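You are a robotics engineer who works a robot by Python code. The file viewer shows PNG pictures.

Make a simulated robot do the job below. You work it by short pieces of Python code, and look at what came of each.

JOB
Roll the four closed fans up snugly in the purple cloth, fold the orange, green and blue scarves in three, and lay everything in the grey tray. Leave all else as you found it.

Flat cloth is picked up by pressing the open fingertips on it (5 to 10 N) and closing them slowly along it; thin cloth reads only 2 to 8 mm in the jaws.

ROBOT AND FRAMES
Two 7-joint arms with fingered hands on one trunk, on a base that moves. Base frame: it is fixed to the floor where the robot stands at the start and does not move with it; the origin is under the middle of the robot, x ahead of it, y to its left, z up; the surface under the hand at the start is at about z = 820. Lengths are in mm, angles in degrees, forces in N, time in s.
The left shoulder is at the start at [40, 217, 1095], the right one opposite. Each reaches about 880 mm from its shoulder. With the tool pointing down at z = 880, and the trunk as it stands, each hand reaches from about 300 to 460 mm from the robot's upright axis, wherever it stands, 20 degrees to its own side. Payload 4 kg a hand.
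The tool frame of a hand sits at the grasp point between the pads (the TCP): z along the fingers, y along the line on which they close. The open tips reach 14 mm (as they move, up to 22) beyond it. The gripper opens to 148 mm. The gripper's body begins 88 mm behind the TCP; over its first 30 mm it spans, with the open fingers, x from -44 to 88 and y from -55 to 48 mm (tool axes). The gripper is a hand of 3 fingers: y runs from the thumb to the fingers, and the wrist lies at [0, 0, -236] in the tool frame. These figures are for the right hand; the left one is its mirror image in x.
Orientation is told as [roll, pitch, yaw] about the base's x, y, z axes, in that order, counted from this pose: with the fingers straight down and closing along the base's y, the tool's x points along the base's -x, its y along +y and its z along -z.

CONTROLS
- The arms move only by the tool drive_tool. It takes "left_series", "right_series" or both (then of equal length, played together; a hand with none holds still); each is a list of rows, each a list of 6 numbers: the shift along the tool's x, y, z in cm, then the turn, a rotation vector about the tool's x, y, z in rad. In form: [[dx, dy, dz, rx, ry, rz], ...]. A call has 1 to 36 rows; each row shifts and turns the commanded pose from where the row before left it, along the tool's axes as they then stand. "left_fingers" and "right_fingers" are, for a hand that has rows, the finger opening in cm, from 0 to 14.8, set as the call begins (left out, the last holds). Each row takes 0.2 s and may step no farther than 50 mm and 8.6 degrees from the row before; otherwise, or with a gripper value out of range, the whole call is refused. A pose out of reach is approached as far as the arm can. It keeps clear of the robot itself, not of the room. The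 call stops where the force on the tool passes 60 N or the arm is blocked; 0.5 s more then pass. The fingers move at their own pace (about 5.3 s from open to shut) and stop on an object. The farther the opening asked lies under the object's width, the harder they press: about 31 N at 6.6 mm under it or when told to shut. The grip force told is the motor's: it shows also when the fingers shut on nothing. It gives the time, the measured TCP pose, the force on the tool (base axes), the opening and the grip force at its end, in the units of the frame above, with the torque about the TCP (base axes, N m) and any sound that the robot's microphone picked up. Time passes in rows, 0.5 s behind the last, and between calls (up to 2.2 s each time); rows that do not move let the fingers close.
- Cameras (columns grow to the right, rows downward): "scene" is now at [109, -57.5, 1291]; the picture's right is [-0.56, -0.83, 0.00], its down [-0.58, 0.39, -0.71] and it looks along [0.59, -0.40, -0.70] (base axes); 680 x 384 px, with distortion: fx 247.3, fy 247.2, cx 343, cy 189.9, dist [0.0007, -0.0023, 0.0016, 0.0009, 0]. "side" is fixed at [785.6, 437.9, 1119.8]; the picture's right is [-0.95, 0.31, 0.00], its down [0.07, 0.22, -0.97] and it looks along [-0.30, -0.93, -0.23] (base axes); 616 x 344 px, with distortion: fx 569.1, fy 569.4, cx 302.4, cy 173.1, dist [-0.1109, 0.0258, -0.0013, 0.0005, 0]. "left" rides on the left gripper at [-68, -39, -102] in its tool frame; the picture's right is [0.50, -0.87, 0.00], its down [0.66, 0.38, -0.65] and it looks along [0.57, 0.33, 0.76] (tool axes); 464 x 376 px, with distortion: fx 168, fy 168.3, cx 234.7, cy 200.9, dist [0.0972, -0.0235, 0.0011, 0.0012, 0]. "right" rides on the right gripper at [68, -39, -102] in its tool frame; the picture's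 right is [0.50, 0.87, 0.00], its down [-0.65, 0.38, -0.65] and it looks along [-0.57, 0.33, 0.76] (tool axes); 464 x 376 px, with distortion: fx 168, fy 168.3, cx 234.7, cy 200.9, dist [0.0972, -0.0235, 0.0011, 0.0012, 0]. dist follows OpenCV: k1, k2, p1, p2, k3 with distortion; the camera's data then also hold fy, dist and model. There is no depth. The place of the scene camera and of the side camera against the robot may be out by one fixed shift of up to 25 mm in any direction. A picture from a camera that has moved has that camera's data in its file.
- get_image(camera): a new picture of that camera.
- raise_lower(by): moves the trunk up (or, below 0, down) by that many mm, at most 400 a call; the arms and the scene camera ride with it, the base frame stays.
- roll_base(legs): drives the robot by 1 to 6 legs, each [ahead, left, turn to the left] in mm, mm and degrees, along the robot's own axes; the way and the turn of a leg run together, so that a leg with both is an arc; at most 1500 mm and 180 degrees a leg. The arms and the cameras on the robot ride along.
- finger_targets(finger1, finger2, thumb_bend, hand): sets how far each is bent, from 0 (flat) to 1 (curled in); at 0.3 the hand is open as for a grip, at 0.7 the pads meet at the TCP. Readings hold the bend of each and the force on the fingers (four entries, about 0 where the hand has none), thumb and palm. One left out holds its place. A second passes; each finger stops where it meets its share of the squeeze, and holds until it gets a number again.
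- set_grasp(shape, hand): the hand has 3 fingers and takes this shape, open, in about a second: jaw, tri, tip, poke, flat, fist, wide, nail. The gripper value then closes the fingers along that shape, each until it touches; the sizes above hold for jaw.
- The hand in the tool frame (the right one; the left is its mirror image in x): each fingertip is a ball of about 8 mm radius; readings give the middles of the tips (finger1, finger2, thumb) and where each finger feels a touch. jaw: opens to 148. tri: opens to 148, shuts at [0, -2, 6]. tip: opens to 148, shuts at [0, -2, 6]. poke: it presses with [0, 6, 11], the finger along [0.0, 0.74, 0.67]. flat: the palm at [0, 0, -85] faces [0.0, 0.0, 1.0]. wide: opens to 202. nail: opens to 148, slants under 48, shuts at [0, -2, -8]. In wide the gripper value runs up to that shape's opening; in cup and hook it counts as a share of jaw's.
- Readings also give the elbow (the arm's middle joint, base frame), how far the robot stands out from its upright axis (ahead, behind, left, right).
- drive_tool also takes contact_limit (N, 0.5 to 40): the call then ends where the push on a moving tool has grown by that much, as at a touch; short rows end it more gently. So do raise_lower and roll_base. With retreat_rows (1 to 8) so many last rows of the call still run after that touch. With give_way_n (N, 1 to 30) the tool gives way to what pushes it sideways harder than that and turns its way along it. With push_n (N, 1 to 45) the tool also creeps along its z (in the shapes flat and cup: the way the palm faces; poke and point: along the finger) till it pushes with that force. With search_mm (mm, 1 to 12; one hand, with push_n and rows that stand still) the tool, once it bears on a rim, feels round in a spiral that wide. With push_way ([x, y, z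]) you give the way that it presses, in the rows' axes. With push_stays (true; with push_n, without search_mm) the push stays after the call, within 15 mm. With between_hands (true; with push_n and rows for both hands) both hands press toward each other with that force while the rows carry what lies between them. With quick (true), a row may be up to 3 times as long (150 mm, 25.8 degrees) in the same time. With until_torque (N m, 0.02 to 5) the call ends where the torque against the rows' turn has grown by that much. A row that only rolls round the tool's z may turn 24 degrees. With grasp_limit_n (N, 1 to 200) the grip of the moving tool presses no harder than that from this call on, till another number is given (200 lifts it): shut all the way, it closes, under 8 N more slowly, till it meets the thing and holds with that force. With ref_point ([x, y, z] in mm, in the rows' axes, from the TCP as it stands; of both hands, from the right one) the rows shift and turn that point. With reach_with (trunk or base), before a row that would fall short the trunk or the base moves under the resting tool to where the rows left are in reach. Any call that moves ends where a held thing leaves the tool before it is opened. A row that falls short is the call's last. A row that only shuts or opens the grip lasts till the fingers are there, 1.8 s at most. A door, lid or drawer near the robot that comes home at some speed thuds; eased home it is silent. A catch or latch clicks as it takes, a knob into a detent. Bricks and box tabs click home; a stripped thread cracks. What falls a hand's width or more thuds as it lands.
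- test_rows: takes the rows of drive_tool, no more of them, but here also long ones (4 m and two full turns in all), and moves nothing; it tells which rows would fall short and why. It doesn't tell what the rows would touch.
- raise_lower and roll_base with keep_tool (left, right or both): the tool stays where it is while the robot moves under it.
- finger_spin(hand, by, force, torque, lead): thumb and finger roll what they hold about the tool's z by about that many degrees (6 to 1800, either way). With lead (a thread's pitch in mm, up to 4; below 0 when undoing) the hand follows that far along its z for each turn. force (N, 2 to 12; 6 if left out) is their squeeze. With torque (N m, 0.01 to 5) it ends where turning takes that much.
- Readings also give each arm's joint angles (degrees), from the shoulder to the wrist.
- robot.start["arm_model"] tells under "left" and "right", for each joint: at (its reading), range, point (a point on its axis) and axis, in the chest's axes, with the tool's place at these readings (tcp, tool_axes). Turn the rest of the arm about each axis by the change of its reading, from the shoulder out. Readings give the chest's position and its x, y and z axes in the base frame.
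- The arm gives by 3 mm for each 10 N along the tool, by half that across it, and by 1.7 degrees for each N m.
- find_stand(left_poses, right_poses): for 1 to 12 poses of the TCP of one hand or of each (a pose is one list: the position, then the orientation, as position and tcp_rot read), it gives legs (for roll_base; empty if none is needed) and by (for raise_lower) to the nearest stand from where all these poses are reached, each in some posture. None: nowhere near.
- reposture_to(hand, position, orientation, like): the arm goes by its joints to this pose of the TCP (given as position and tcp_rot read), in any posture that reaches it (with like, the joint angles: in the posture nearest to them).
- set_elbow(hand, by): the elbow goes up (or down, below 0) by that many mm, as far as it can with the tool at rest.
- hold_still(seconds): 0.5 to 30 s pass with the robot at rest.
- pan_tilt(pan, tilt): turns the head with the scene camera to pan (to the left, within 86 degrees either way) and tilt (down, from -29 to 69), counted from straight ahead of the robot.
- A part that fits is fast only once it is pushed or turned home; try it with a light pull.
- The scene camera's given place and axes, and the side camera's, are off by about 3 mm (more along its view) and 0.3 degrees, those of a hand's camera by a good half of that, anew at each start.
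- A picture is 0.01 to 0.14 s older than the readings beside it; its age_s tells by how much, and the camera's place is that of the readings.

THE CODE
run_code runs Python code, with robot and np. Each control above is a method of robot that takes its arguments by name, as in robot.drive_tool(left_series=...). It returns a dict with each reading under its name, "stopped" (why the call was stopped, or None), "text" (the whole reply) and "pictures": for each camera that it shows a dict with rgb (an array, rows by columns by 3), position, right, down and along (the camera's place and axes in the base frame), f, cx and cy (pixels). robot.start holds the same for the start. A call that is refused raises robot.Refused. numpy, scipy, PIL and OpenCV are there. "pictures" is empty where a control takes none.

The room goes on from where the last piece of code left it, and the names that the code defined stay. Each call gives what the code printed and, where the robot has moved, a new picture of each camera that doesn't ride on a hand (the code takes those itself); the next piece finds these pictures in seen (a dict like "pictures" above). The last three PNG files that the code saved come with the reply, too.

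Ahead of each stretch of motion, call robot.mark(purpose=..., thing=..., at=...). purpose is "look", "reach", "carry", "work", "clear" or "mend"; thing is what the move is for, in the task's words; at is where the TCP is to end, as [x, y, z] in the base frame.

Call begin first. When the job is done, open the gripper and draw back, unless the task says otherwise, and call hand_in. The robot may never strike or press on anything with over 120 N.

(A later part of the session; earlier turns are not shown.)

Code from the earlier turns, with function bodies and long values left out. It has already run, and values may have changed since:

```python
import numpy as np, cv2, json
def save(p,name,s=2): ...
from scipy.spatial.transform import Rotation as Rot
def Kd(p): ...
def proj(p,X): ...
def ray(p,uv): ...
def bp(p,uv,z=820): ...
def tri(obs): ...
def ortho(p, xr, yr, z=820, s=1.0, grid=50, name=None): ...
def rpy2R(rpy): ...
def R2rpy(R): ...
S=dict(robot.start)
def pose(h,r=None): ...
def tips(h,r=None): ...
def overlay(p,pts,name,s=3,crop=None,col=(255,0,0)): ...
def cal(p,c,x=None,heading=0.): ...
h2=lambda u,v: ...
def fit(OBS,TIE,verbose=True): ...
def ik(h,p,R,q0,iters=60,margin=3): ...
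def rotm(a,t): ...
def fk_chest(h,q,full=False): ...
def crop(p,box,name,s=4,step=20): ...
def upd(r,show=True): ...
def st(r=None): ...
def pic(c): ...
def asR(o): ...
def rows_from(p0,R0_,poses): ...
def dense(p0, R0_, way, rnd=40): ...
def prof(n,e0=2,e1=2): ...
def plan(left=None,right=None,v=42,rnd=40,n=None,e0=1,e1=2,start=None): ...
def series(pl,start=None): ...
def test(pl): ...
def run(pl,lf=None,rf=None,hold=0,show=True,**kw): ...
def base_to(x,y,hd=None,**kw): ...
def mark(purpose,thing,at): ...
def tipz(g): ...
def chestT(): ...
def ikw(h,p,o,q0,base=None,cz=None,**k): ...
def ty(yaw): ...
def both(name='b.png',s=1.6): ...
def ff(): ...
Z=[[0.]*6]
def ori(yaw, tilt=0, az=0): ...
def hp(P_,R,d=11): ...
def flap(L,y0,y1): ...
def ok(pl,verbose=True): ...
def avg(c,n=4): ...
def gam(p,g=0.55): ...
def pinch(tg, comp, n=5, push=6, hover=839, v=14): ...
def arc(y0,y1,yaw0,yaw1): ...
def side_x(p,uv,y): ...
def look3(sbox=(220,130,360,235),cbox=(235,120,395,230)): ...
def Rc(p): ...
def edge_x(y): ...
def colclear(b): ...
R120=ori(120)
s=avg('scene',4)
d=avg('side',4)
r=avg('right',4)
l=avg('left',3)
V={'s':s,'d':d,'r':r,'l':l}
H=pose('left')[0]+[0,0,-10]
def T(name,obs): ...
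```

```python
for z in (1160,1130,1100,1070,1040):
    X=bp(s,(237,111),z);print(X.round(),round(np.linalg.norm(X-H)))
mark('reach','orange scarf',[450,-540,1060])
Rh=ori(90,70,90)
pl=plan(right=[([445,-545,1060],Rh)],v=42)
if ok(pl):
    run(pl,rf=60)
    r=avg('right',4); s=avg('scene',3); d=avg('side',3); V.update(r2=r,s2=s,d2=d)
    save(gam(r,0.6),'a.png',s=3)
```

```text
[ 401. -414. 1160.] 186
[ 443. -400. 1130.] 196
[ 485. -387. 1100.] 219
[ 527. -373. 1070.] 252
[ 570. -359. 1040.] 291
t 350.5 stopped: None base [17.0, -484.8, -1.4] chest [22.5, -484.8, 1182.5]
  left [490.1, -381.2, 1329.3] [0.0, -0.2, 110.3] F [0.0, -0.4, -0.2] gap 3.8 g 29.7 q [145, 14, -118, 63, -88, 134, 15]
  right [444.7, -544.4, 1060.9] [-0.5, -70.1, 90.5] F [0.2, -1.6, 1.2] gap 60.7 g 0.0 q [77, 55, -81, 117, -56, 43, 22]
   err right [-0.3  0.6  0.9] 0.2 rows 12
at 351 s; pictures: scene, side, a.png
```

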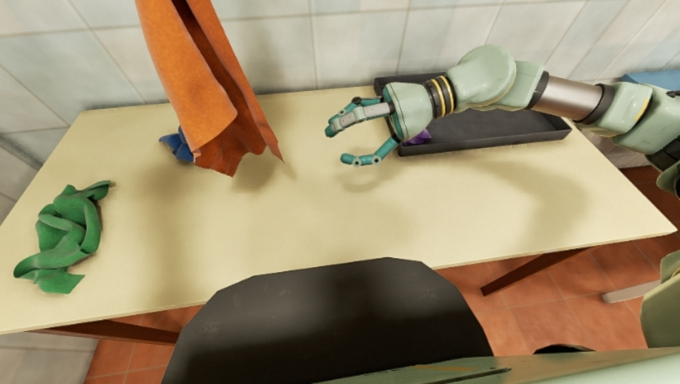

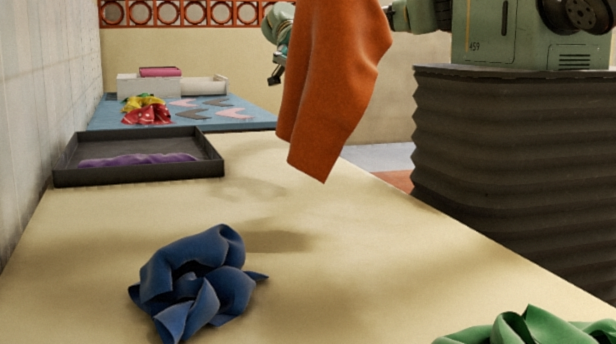

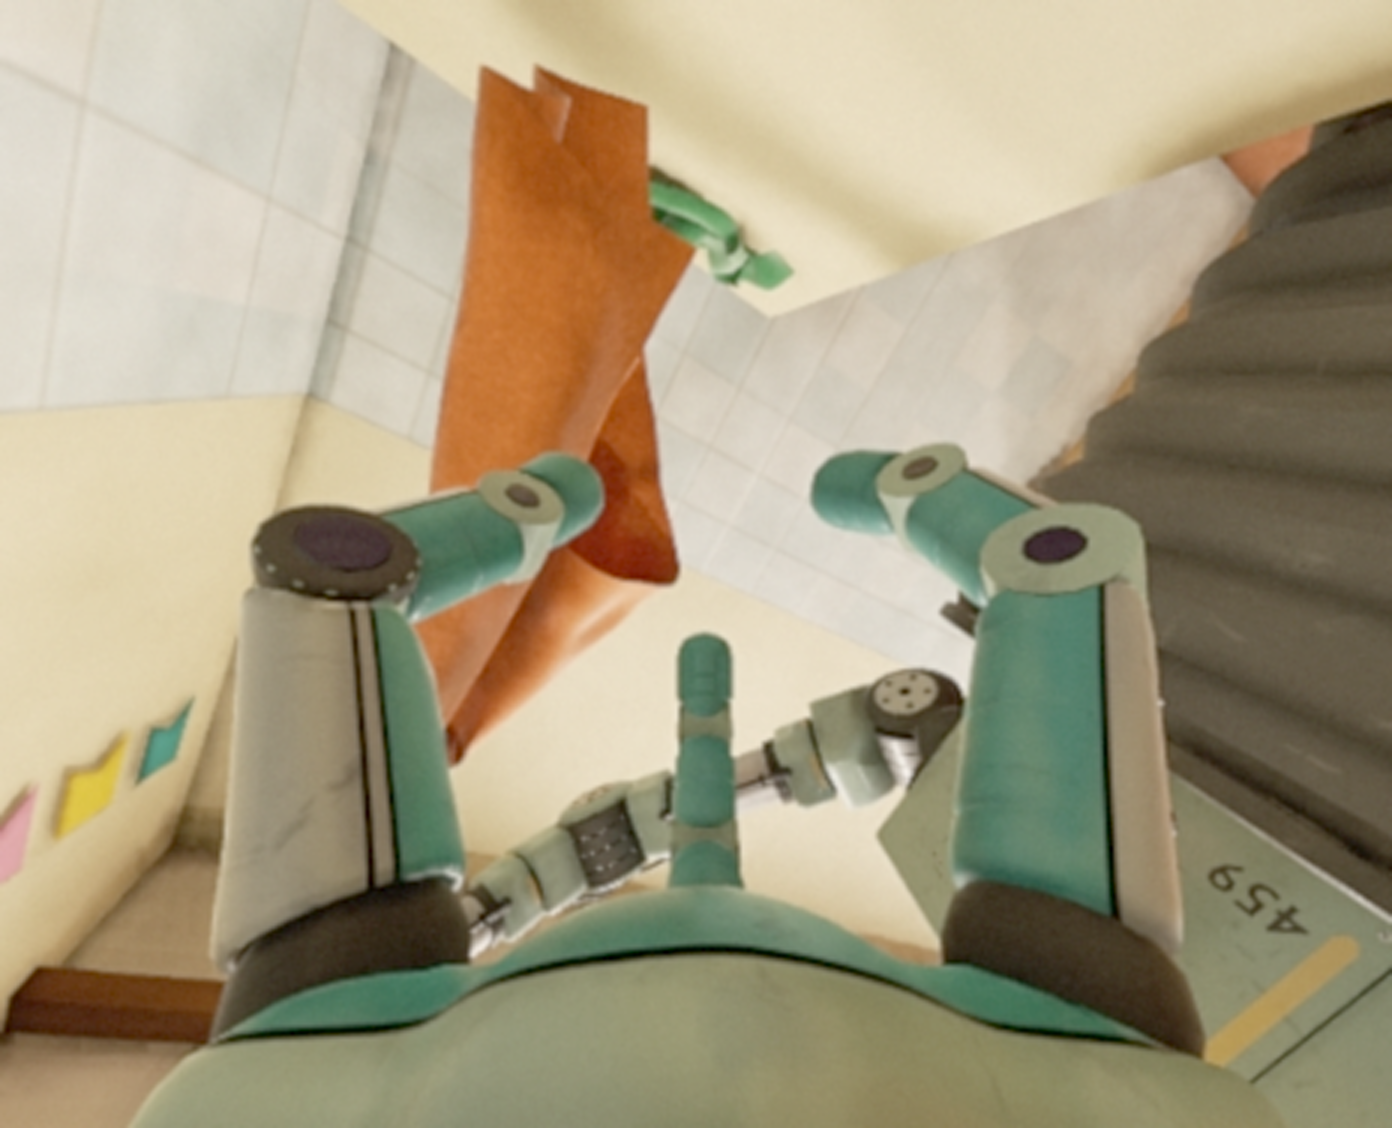

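```python
Cc=T('C',[(s,(284,163)),(r,(232,83)),(V['r'],(55.5,267.5))])
crop(gam(r,0.6),(140,10,250,160),'a.png',s=7,step=10)
im=crop(gam(s,0.6),(230,90,300,180),'b.png',s=11,step=10)
def epi(pa,uv,pb,ts):
    v=ray(pa,uv)[0]; X=pa['position']+np.outer(ts,v); return X,proj(pb,X)
for uv in [(218,73),(214,118),(200,65),(161,22)]:
    X,u=epi(r,uv,s,np.arange(170,330,20)); print(uv); print(np.c_[X,u].round())
```

```text
C [ 472. -437.  979.] [1.8, 0.4, 2.0] dist from hold 346
(218, 73)
[[ 488. -499.  994.  314.  149.]
 [ 488. -479.  989.  304.  152.]
 [ 489. -460.  985.  295.  154.]
 [ 489. -440.  980.  286.  157.]
 [ 490. -421.  975.  276.  159.]
 [ 490. -401.  971.  267.  162.]
 [ 491. -382.  966.  258.  165.]
 [ 491. -362.  961.  249.  167.]]
(214, 118)
[[ 477. -494. 1023.  311.  142.]
 [ 477. -474. 1021.  300.  144.]
 [ 476. -454. 1020.  289.  146.]
 [ 475. -434. 1019.  279.  148.]
 [ 474. -414. 1018.  268.  151.]
 [ 474. -395. 1016.  257.  153.]
 [ 473. -375. 1015.  246.  155.]
 [ 472. -355. 1014.  235.  157.]]
(200, 65)
[[ 502. -499.  997.  313.  143.]
 [ 504. -479.  993.  304.  145.]
 [ 506. -460.  988.  294.  147.]
 [ 508. -440.  984.  285.  149.]
 [ 510. -421.  980.  276.  151.]
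 [ 512. -402.  975.  267.  153.]
 [ 514. -382.  971.  258.  155.]
 [ 516. -363.  967.  249.  156.]]
(161, 22)
[[ 530. -506.  992.  316.  135.]
 [ 535. -487.  987.  307.  136.]
 [ 541. -468.  982.  298.  137.]
 [ 546. -450.  977.  290.  138.]
 [ 552. -431.  972.  281.  139.]
 [ 557. -413.  967.  273.  140.]
 [ 563. -394.  963.  265.  141.]
 [ 568. -375.  958.  257.  142.]]
at 351 s; pictures: a.png, b.png
```

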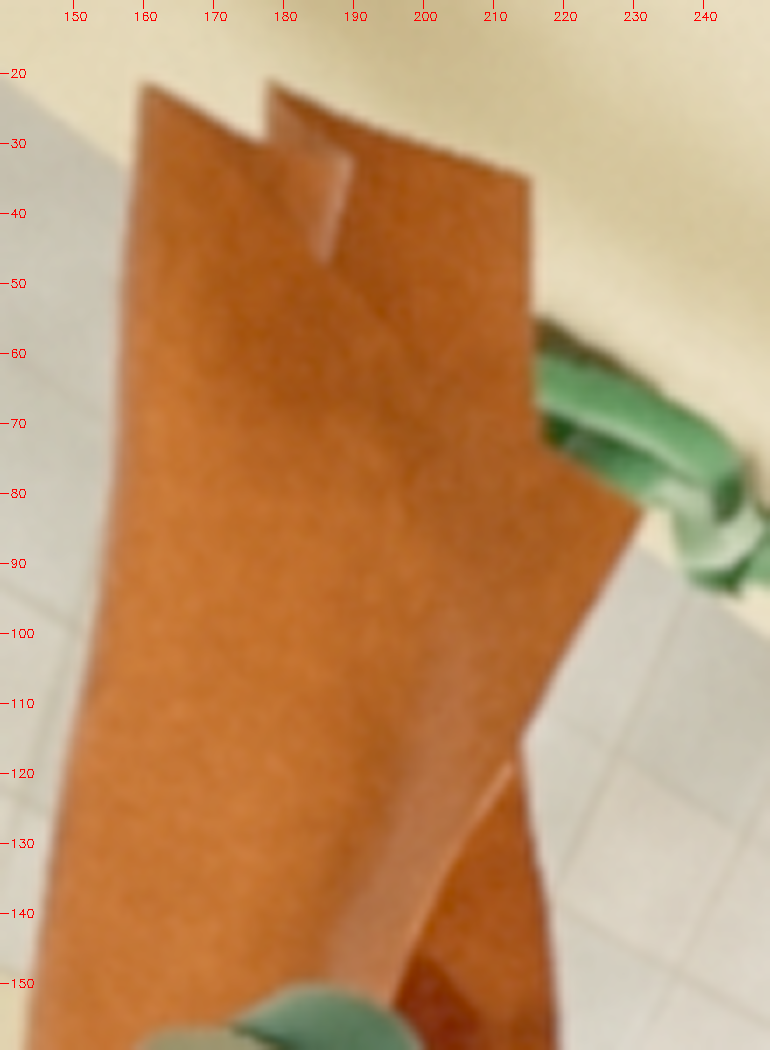

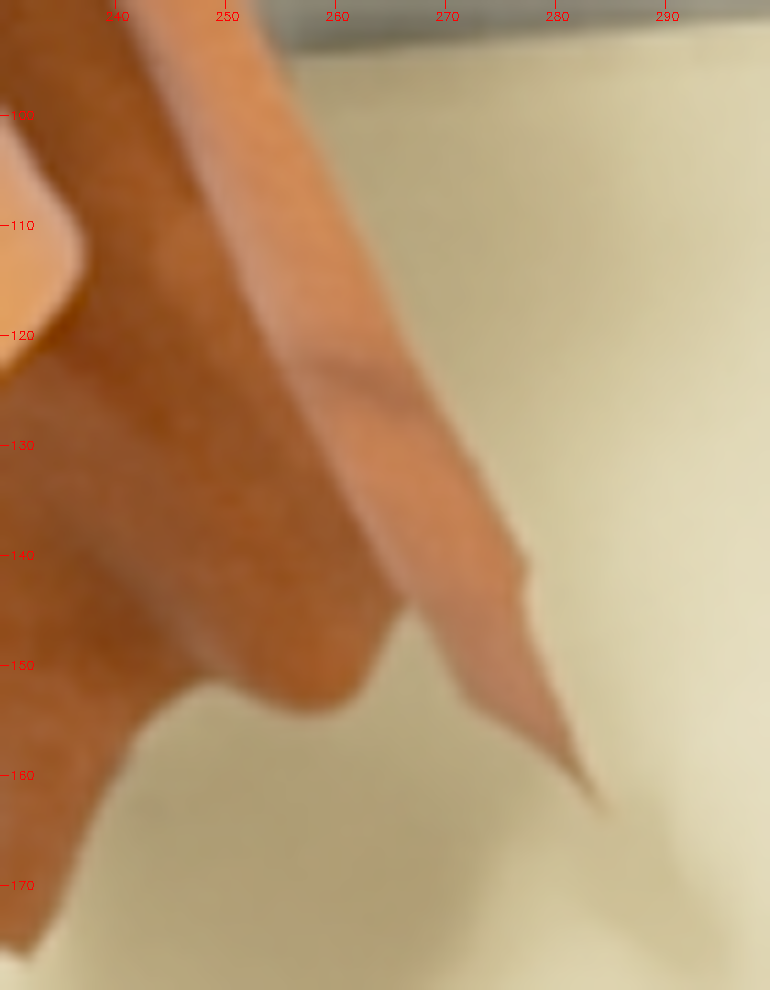

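```python
mark('reach','orange scarf',[525,-420,995])
Rh=ori(70,70,70)
Rz=Rot.from_euler('z',50,degrees=True).as_matrix()
hl=pose('left')[0]
C2=hl+Rz@(Cc-hl); print(C2)
pl=plan(left=[(hl,ori(160))],right=[(C2+[3,10,13]-65*Rh[:,2],Rh)],n=12,e0=3,e1=4)
if ok(pl):
    run(pl,rf=50,hold=3)
    s=avg('scene',2)
    r=avg('right',4); s=avg('scene',3); d=avg('side',3); V.update(r3=r,s3=s,d3=d)
    crop(gam(r,0.6),(120,40,340,260),'a.png',s=5,step=10)
    crop(gam(s,0.6),(200,70,360,200),'b.png',s=7,step=10)
    crop(gam(d,0.6),(230,40,400,200),'c.png',s=6,step=10)
```

```text
[ 521.52343692 -430.72861461  978.60844725]
t 354.4 stopped: None base [17.0, -484.9, -1.4] chest [22.8, -484.3, 1183.3]
  left [489.7, -381.4, 1329.5] [-0.2, 0.0, 159.8] F [-0.2, 0.1, 0.0] gap 3.8 g 29.5 q [145, 14, -118, 63, -88, 133, 65]
  right [503.6, -477.6, 1013.4] [0.7, -70.1, 69.5] F [-0.3, -0.1, 1.4] gap 50.9 g 0.0 q [106, 36, -132, 120, -58, -18, 68]
   err left [-0.4 -0.2  0.2] 0.3 rows 15
   err right [-0.   0.5 -0.4] 0.3 rows 15
at 357 s; pictures: scene, side, a.png, b.png, c.png
```

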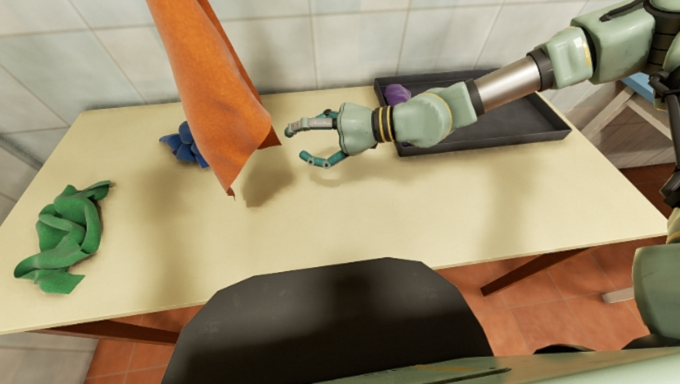

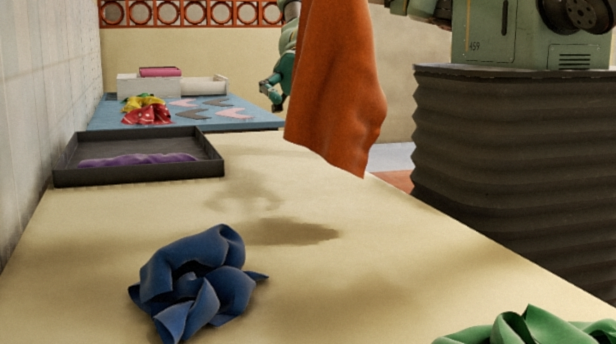

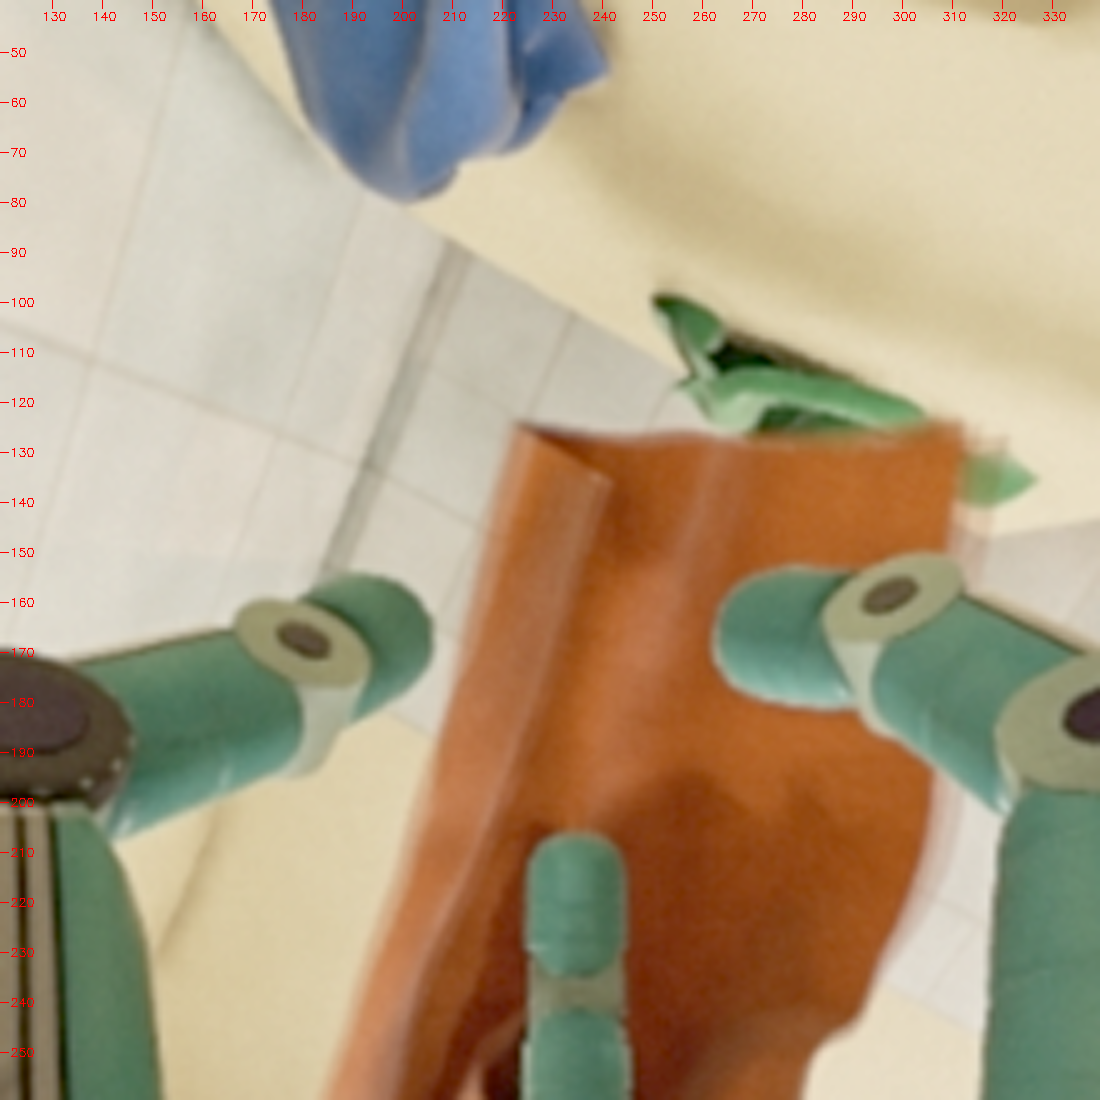

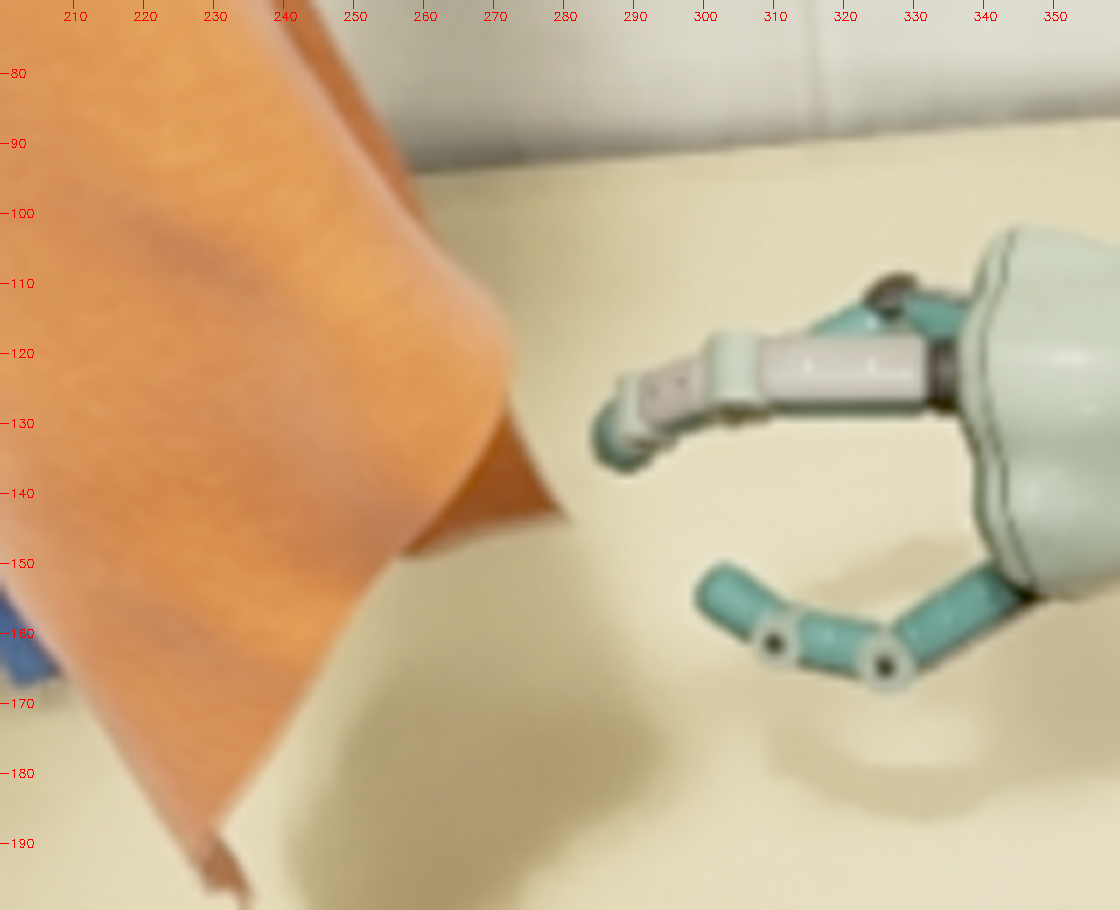

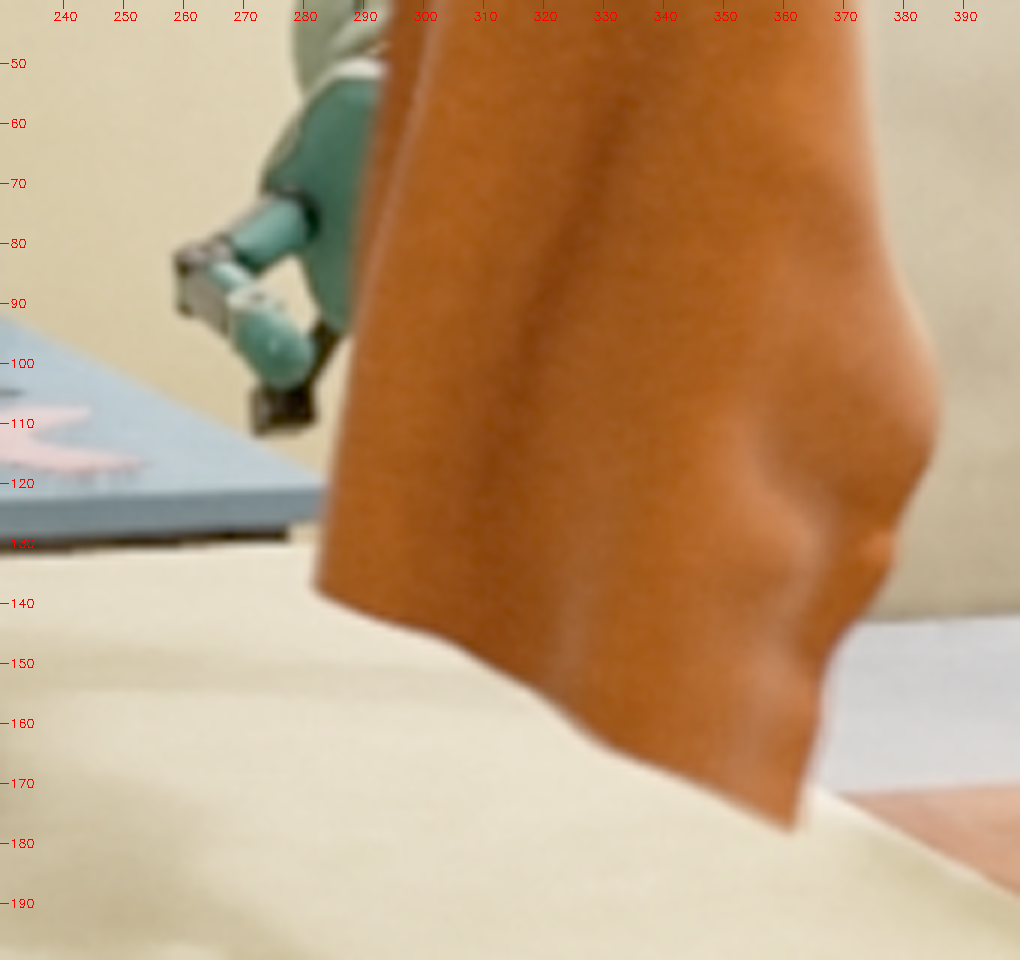

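```python
r=avg('right',3); s=avg('scene',3)
crop(gam(r,0.6),(190,100,280,200),'a.png',s=9,step=10)
crop(gam(s,0.6),(240,110,320,170),'b.png',s=11,step=10)
print(T('C',[(s,(280.5,144)),(r,(241,136))]))
```

```text
C [ 526. -430.  978.] [3.0, 3.0] dist from hold 347
[ 526.38448434 -429.91719044  977.91288944]
at 359 s; pictures: a.png, b.png
```

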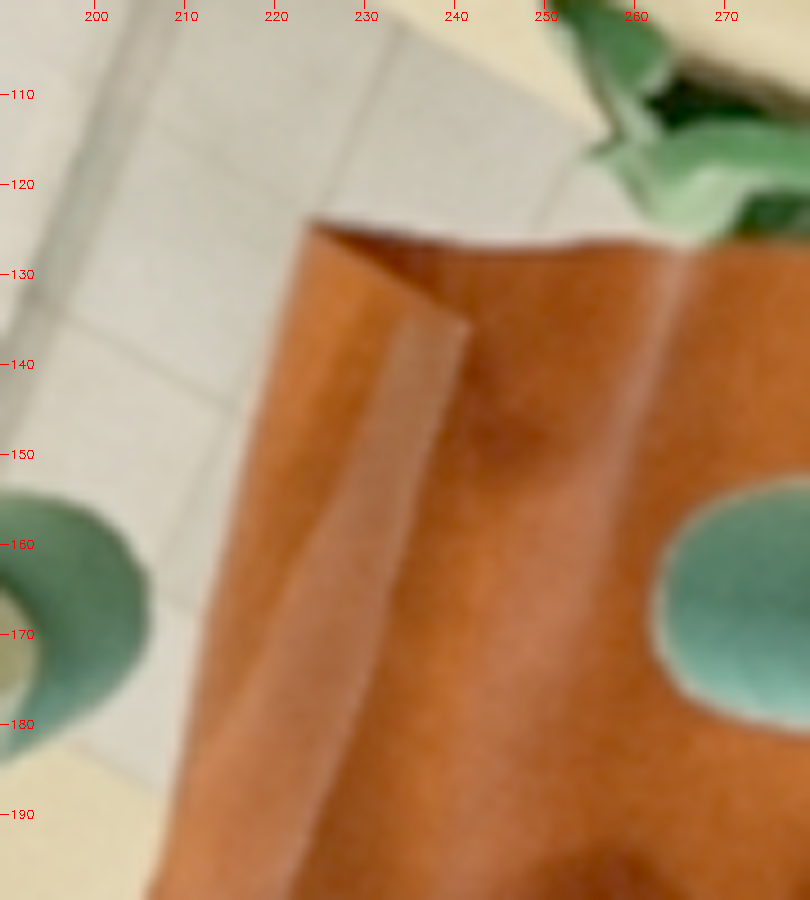

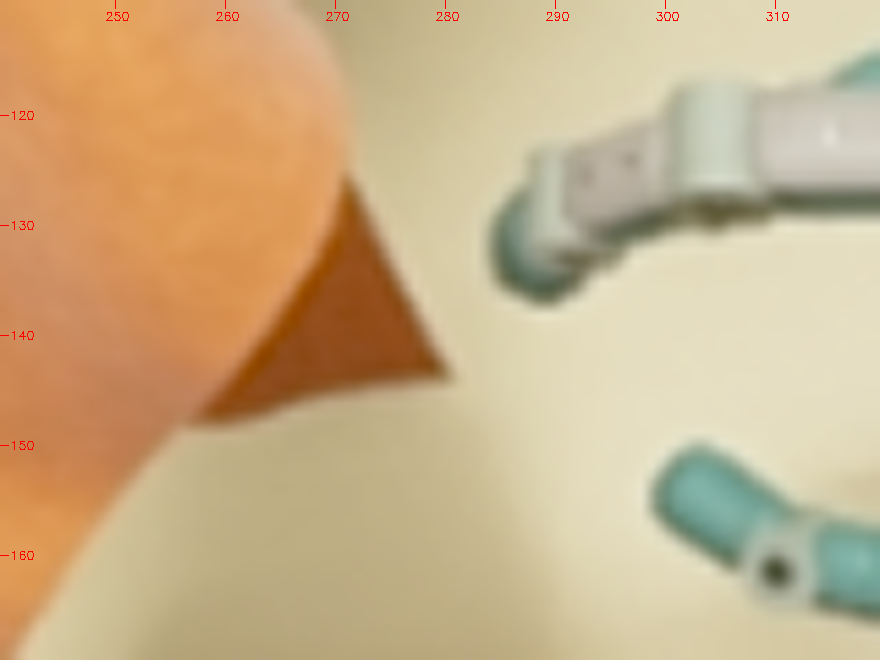

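```python
pl=plan(right=[([524,-417,994],Rh)],v=18)
if ok(pl):
    run(pl)
    r=avg('right',2); crop(gam(r,0.6),(150,90,320,260),'a.png',s=5,step=10)
    upd(robot.drive_tool(right_series=Z*9,right_fingers=0,grasp_limit_n=30))
    print(S['right_fingertips'])
    r=avg('right',2); crop(gam(r,0.6),(150,90,320,260),'b.png',s=5,step=10)
```

```text
t 361.2 stopped: None base [17.0, -484.8, -1.4] chest [23.0, -483.8, 1182.4]
  left [489.8, -381.1, 1329.4] [-0.2, 0.0, 159.8] F [-0.1, 0.3, 0.2] gap 3.8 g 29.7 q [145, 14, -118, 63, -88, 134, 65]
  right [523.8, -417.7, 994.3] [-0.4, -70.1, 70.1] F [-0.3, -0.4, 1.2] gap 50.9 g 0.1 q [105, 24, -133, 113, -49, -26, 67]
   err right [-0.2 -0.7  0.3] 0.3 rows 5
t 365.6 stopped: None base [17.0, -484.9, -1.4] chest [23.0, -483.8, 1182.4]
  left [489.7, -381.1, 1329.4] [-0.2, 0.0, 159.8] F [-0.2, 0.2, -0.1] gap 3.8 g 29.4 q [145, 14, -118, 63, -88, 134, 65]
  right [523.7, -418.0, 994.4] [-0.5, -70.1, 70.2] F [0.0, -0.4, 1.1] gap 0.0 g 30.4 q [105, 24, -133, 113, -49, -26, 67]
[[7.0, 1.7, 7.5], [-1.7, 2.7, 7.6], [0.1, -7.4, 6.9]]
at 366 s; pictures: scene, side, a.png, b.png
```

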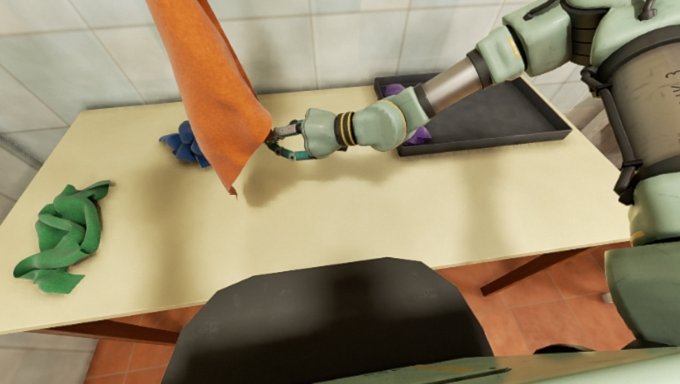

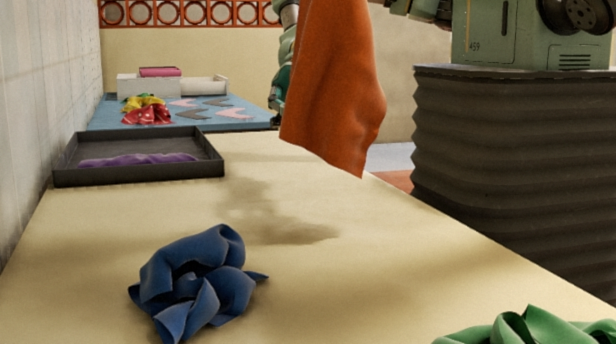

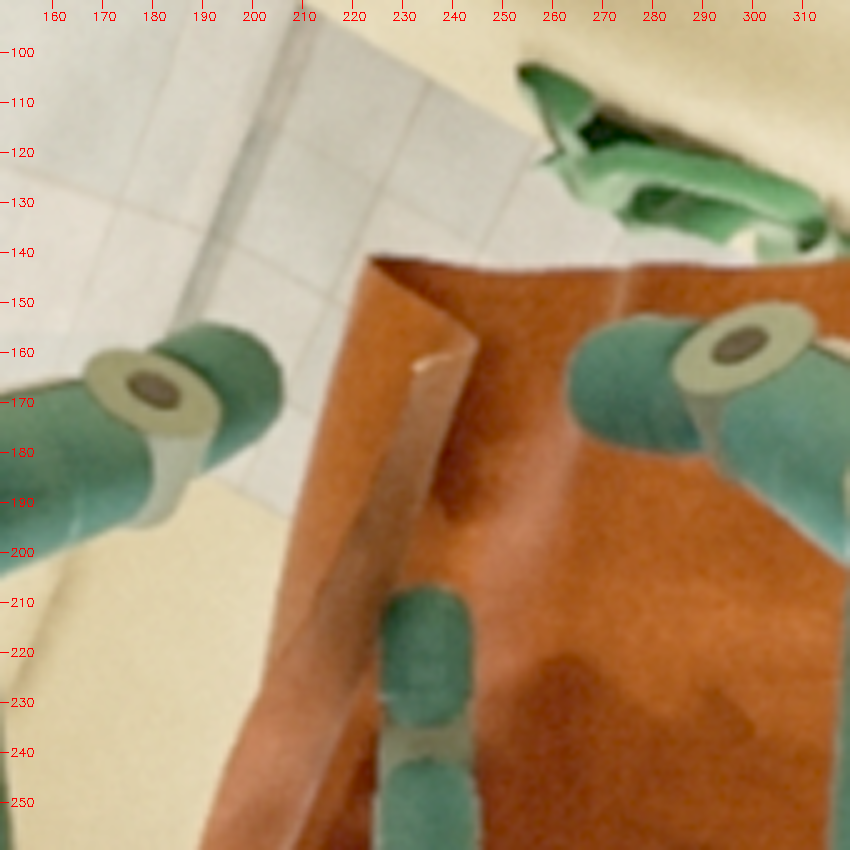

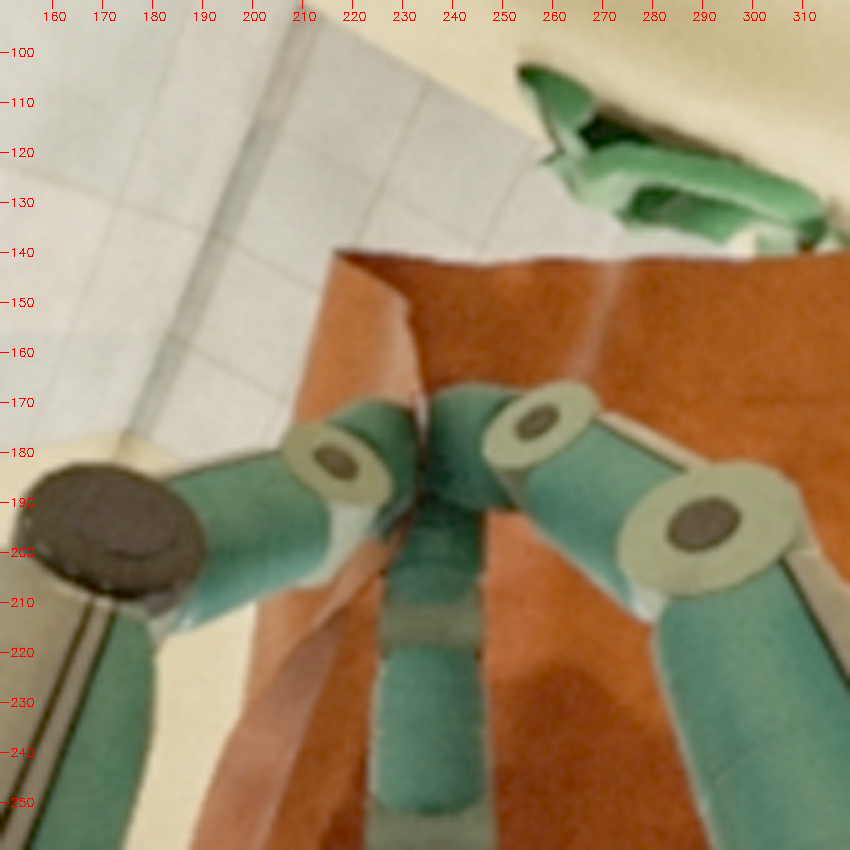

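```python
mark('work','orange scarf',[670,-365,1120])
pl=plan(right=[([560,-420,1060],ori(95,60,70))],left=[([475,-372,1320],ori(150))],v=36,e1=1)
if ok(pl): run(pl)
if S['right_gripper_force']>20:
    Rr=ori(170,35,55)
    pl=plan(right=[hp([610,-400,1110],ori(130,48,62),10),hp([668,-368,1110],Rr,10)],left=[hp([420,-350,1230],ori(135),10),hp([360,-338,1110],R120,10)],v=32,e0=1,e1=3)
    if ok(pl):
        run(pl,hold=3)
        both('a.png')
```

```text
t 368.0 stopped: None base [17.0, -484.9, -1.4] chest [23.0, -483.7, 1182.4]
  left [475.1, -372.0, 1319.6] [0.3, -0.1, 150.2] F [0.6, -0.5, 0.2] gap 3.8 g 29.9 q [145, 18, -116, 70, -87, 131, 61]
  right [560.9, -419.3, 1060.0] [-35.8, -51.5, 112.7] F [0.5, -0.2, 0.5] gap 0.0 g 30.0 q [113, 24, -124, 106, -71, 3, 60]
   err left [ 0.1  0.  -0.4] 0.4 rows 5
   err right [0.9 0.7 0. ] 0.3 rows 5
t 373.2 stopped: None base [17.0, -484.9, -1.4] chest [23.1, -482.6, 1182.3]
  left [361.2, -337.7, 1120.3] [0.1, 0.1, 120.0] F [0.5, 0.4, 0.1] gap 3.8 g 30.1 q [132, 39, -105, 127, -86, 98, 83]
  right [664.4, -372.6, 1117.8] [-32.6, 13.8, 165.9] F [0.2, 0.5, 0.5] gap 0.0 g 30.2 q [113, 2, -109, 61, -75, 60, -44]
   err left [1.2 0.3 0.3] 0.1 rows 20
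   err right [-0.3  0.1 -0.4] 0.3 rows 20
at 374 s; pictures: scene, side, a.png
```

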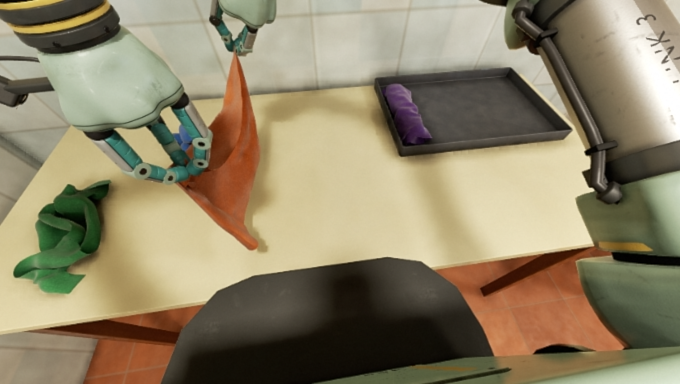

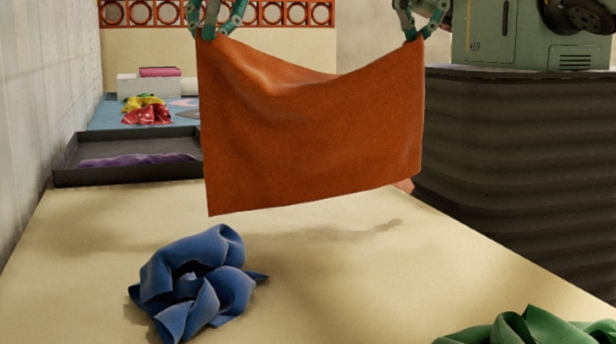

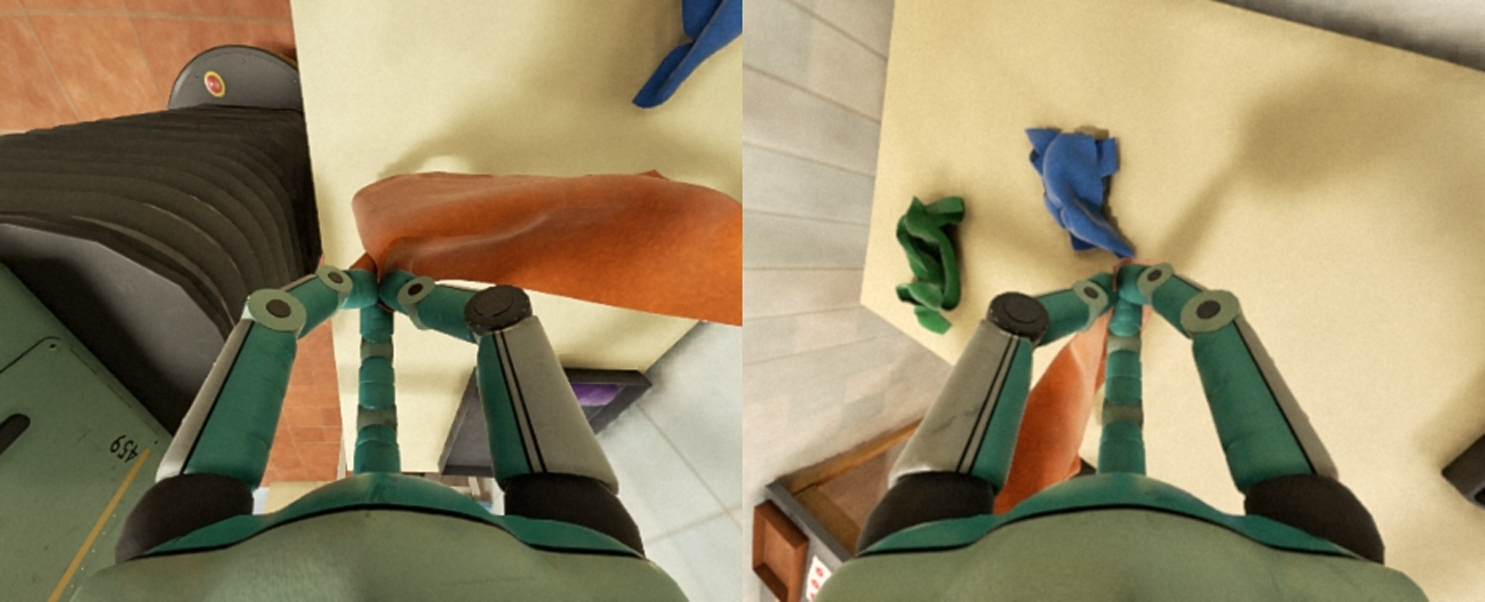

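```python
pl=plan(right=[hp([680,-368,1105],Rr,10)],left=[hp([354,-338,1105],R120,10)],n=4)
if ok(pl): run(pl,hold=3)
s=avg('scene',3); d=avg('side',3); l=avg('left',2)
crop(gam(s,0.6),(150,30,310,270),'a.png',s=4,step=10)
crop(gam(d,0.6),(170,10,450,240),'b.png',s=4,step=10);
```

```text
t 375.4 stopped: None base [17.0, -484.9, -1.4] chest [23.1, -482.3, 1182.3]
  left [354.0, -338.3, 1114.7] [-0.2, -0.2, 120.0] F [0.5, 0.0, 0.7] gap 3.8 g 29.9 q [132, 39, -104, 129, -87, 98, 85]
  right [676.6, -371.7, 1113.5] [-32.6, 14.2, 165.9] F [0.1, 0.5, 0.7] gap 0.0 g 30.1 q [112, 0, -109, 57, -75, 61, -47]
   err left [ 0.  -0.3 -0.3] 0.3 rows 7
   err right [-0.1  1.   0.3] 0.3 rows 7
at 376 s; pictures: scene, side, a.png, b.png
```

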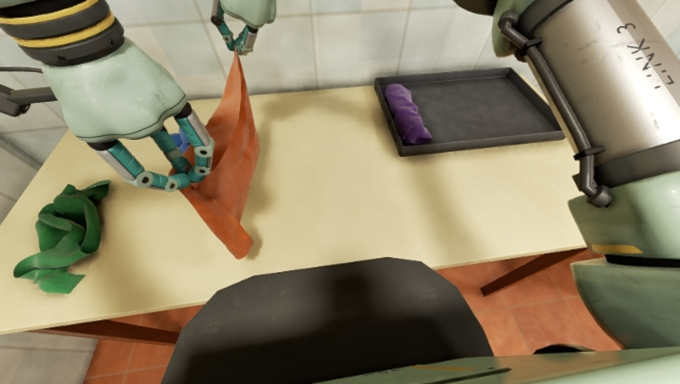

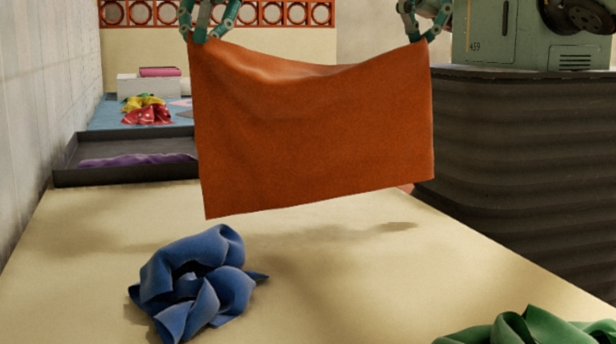

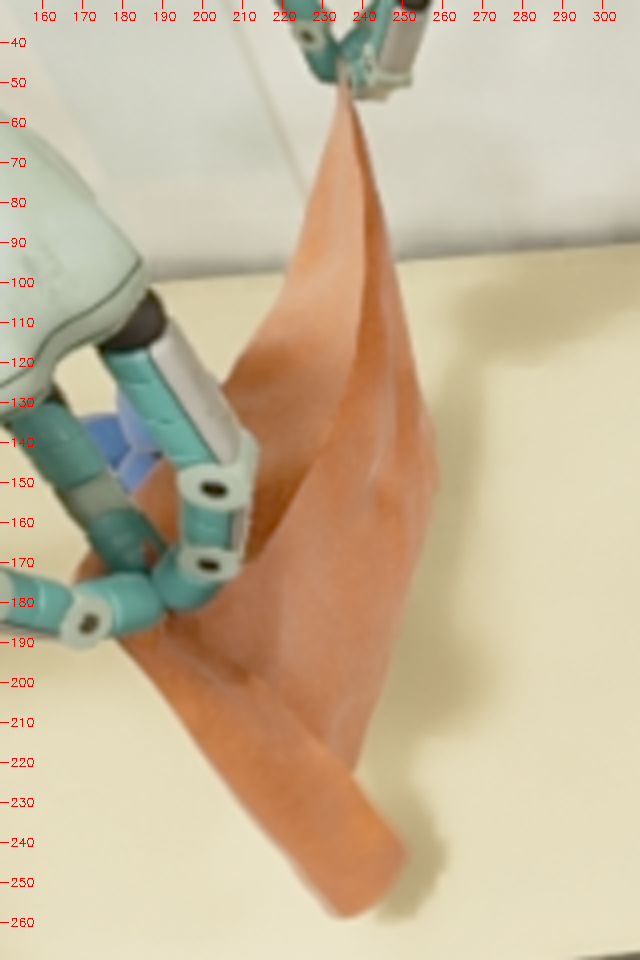

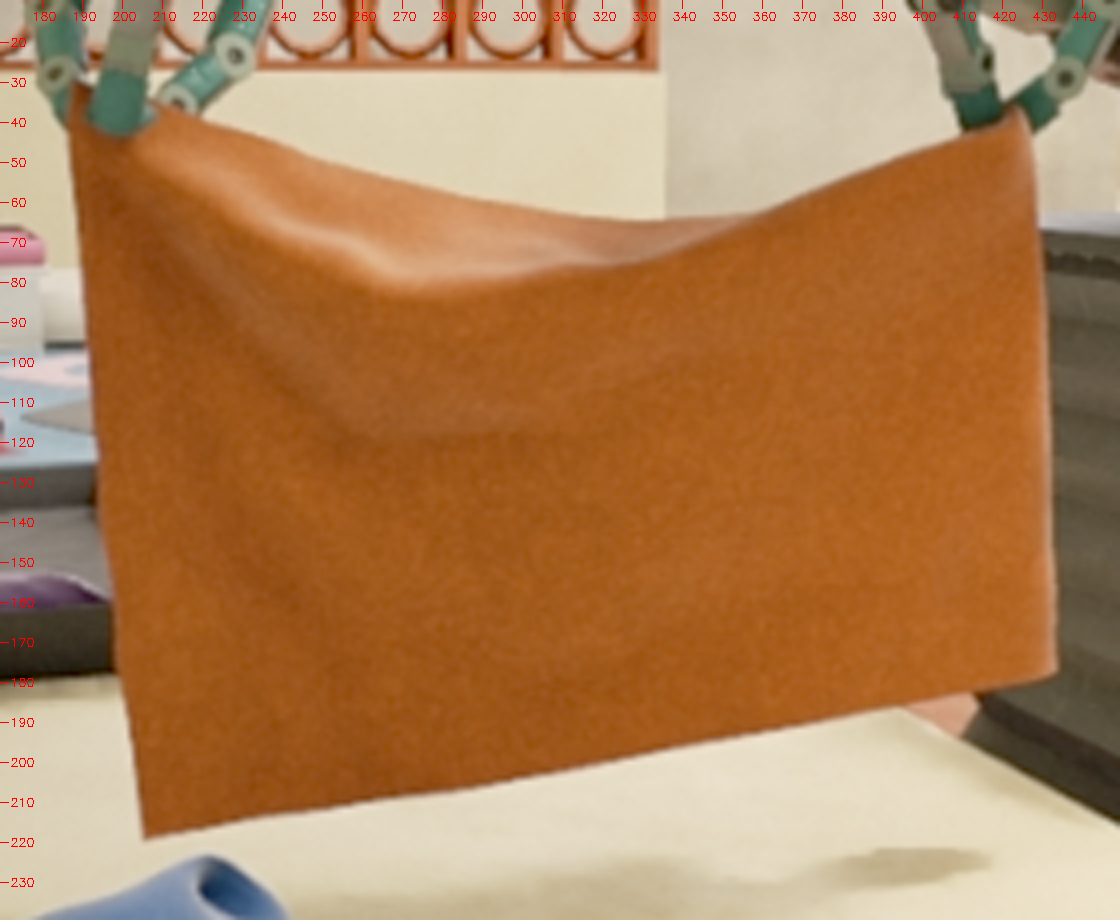

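```python
H=pose('left')[0]+[0,0,-10]
T('D',[(d,(205.5,219)),(s,(259,148))]); T('curl',[(d,(434,177)),(s,(237,259))]); print(bp(s,(251,243),870))
R65=ori(65)
pl=plan(right=[hp([684,-368,1105],Rr,10)],left=[hp([347,-338,1105],R65,10)],n=9,e0=2,e1=3)
if ok(pl): run(pl,hold=3)
s=avg('scene',3); d=avg('side',3); l=avg('left',2)
crop(gam(s,0.6),(150,30,310,300),'a.png',s=4,step=10)
crop(gam(d,0.6),(170,10,480,240),'b.png',s=4,step=10)
save(gam(l,0.6),'c.png',s=2)
```

```text
D [ 674. -345.  848.] [9.1, 9.1] dist from hold 411
curl [ 325. -326.  896.] [1.4, 1.4] dist from hold 211
[ 366.3295907  -342.79029991  870.        ]
t 379.1 stopped: None base [17.0, -484.9, -1.4] chest [23.0, -482.1, 1182.7]
  left [346.7, -337.5, 1114.7] [-0.1, 0.3, 65.1] F [-0.1, -0.2, 0.1] gap 3.8 g 30.3 q [131, 40, -102, 130, -87, 98, 32]
  right [680.4, -372.5, 1113.0] [-32.0, 14.1, 166.0] F [0.4, 0.8, 0.8] gap 0.0 g 30.2 q [111, 0, -109, 55, -75, 62, -48]
   err left [-0.3  0.5 -0.3] 0.3 rows 12
   err right [-0.3  0.2 -0.2] 0.4 rows 12
at 380 s; pictures: scene, side, a.png, b.png, c.png
```

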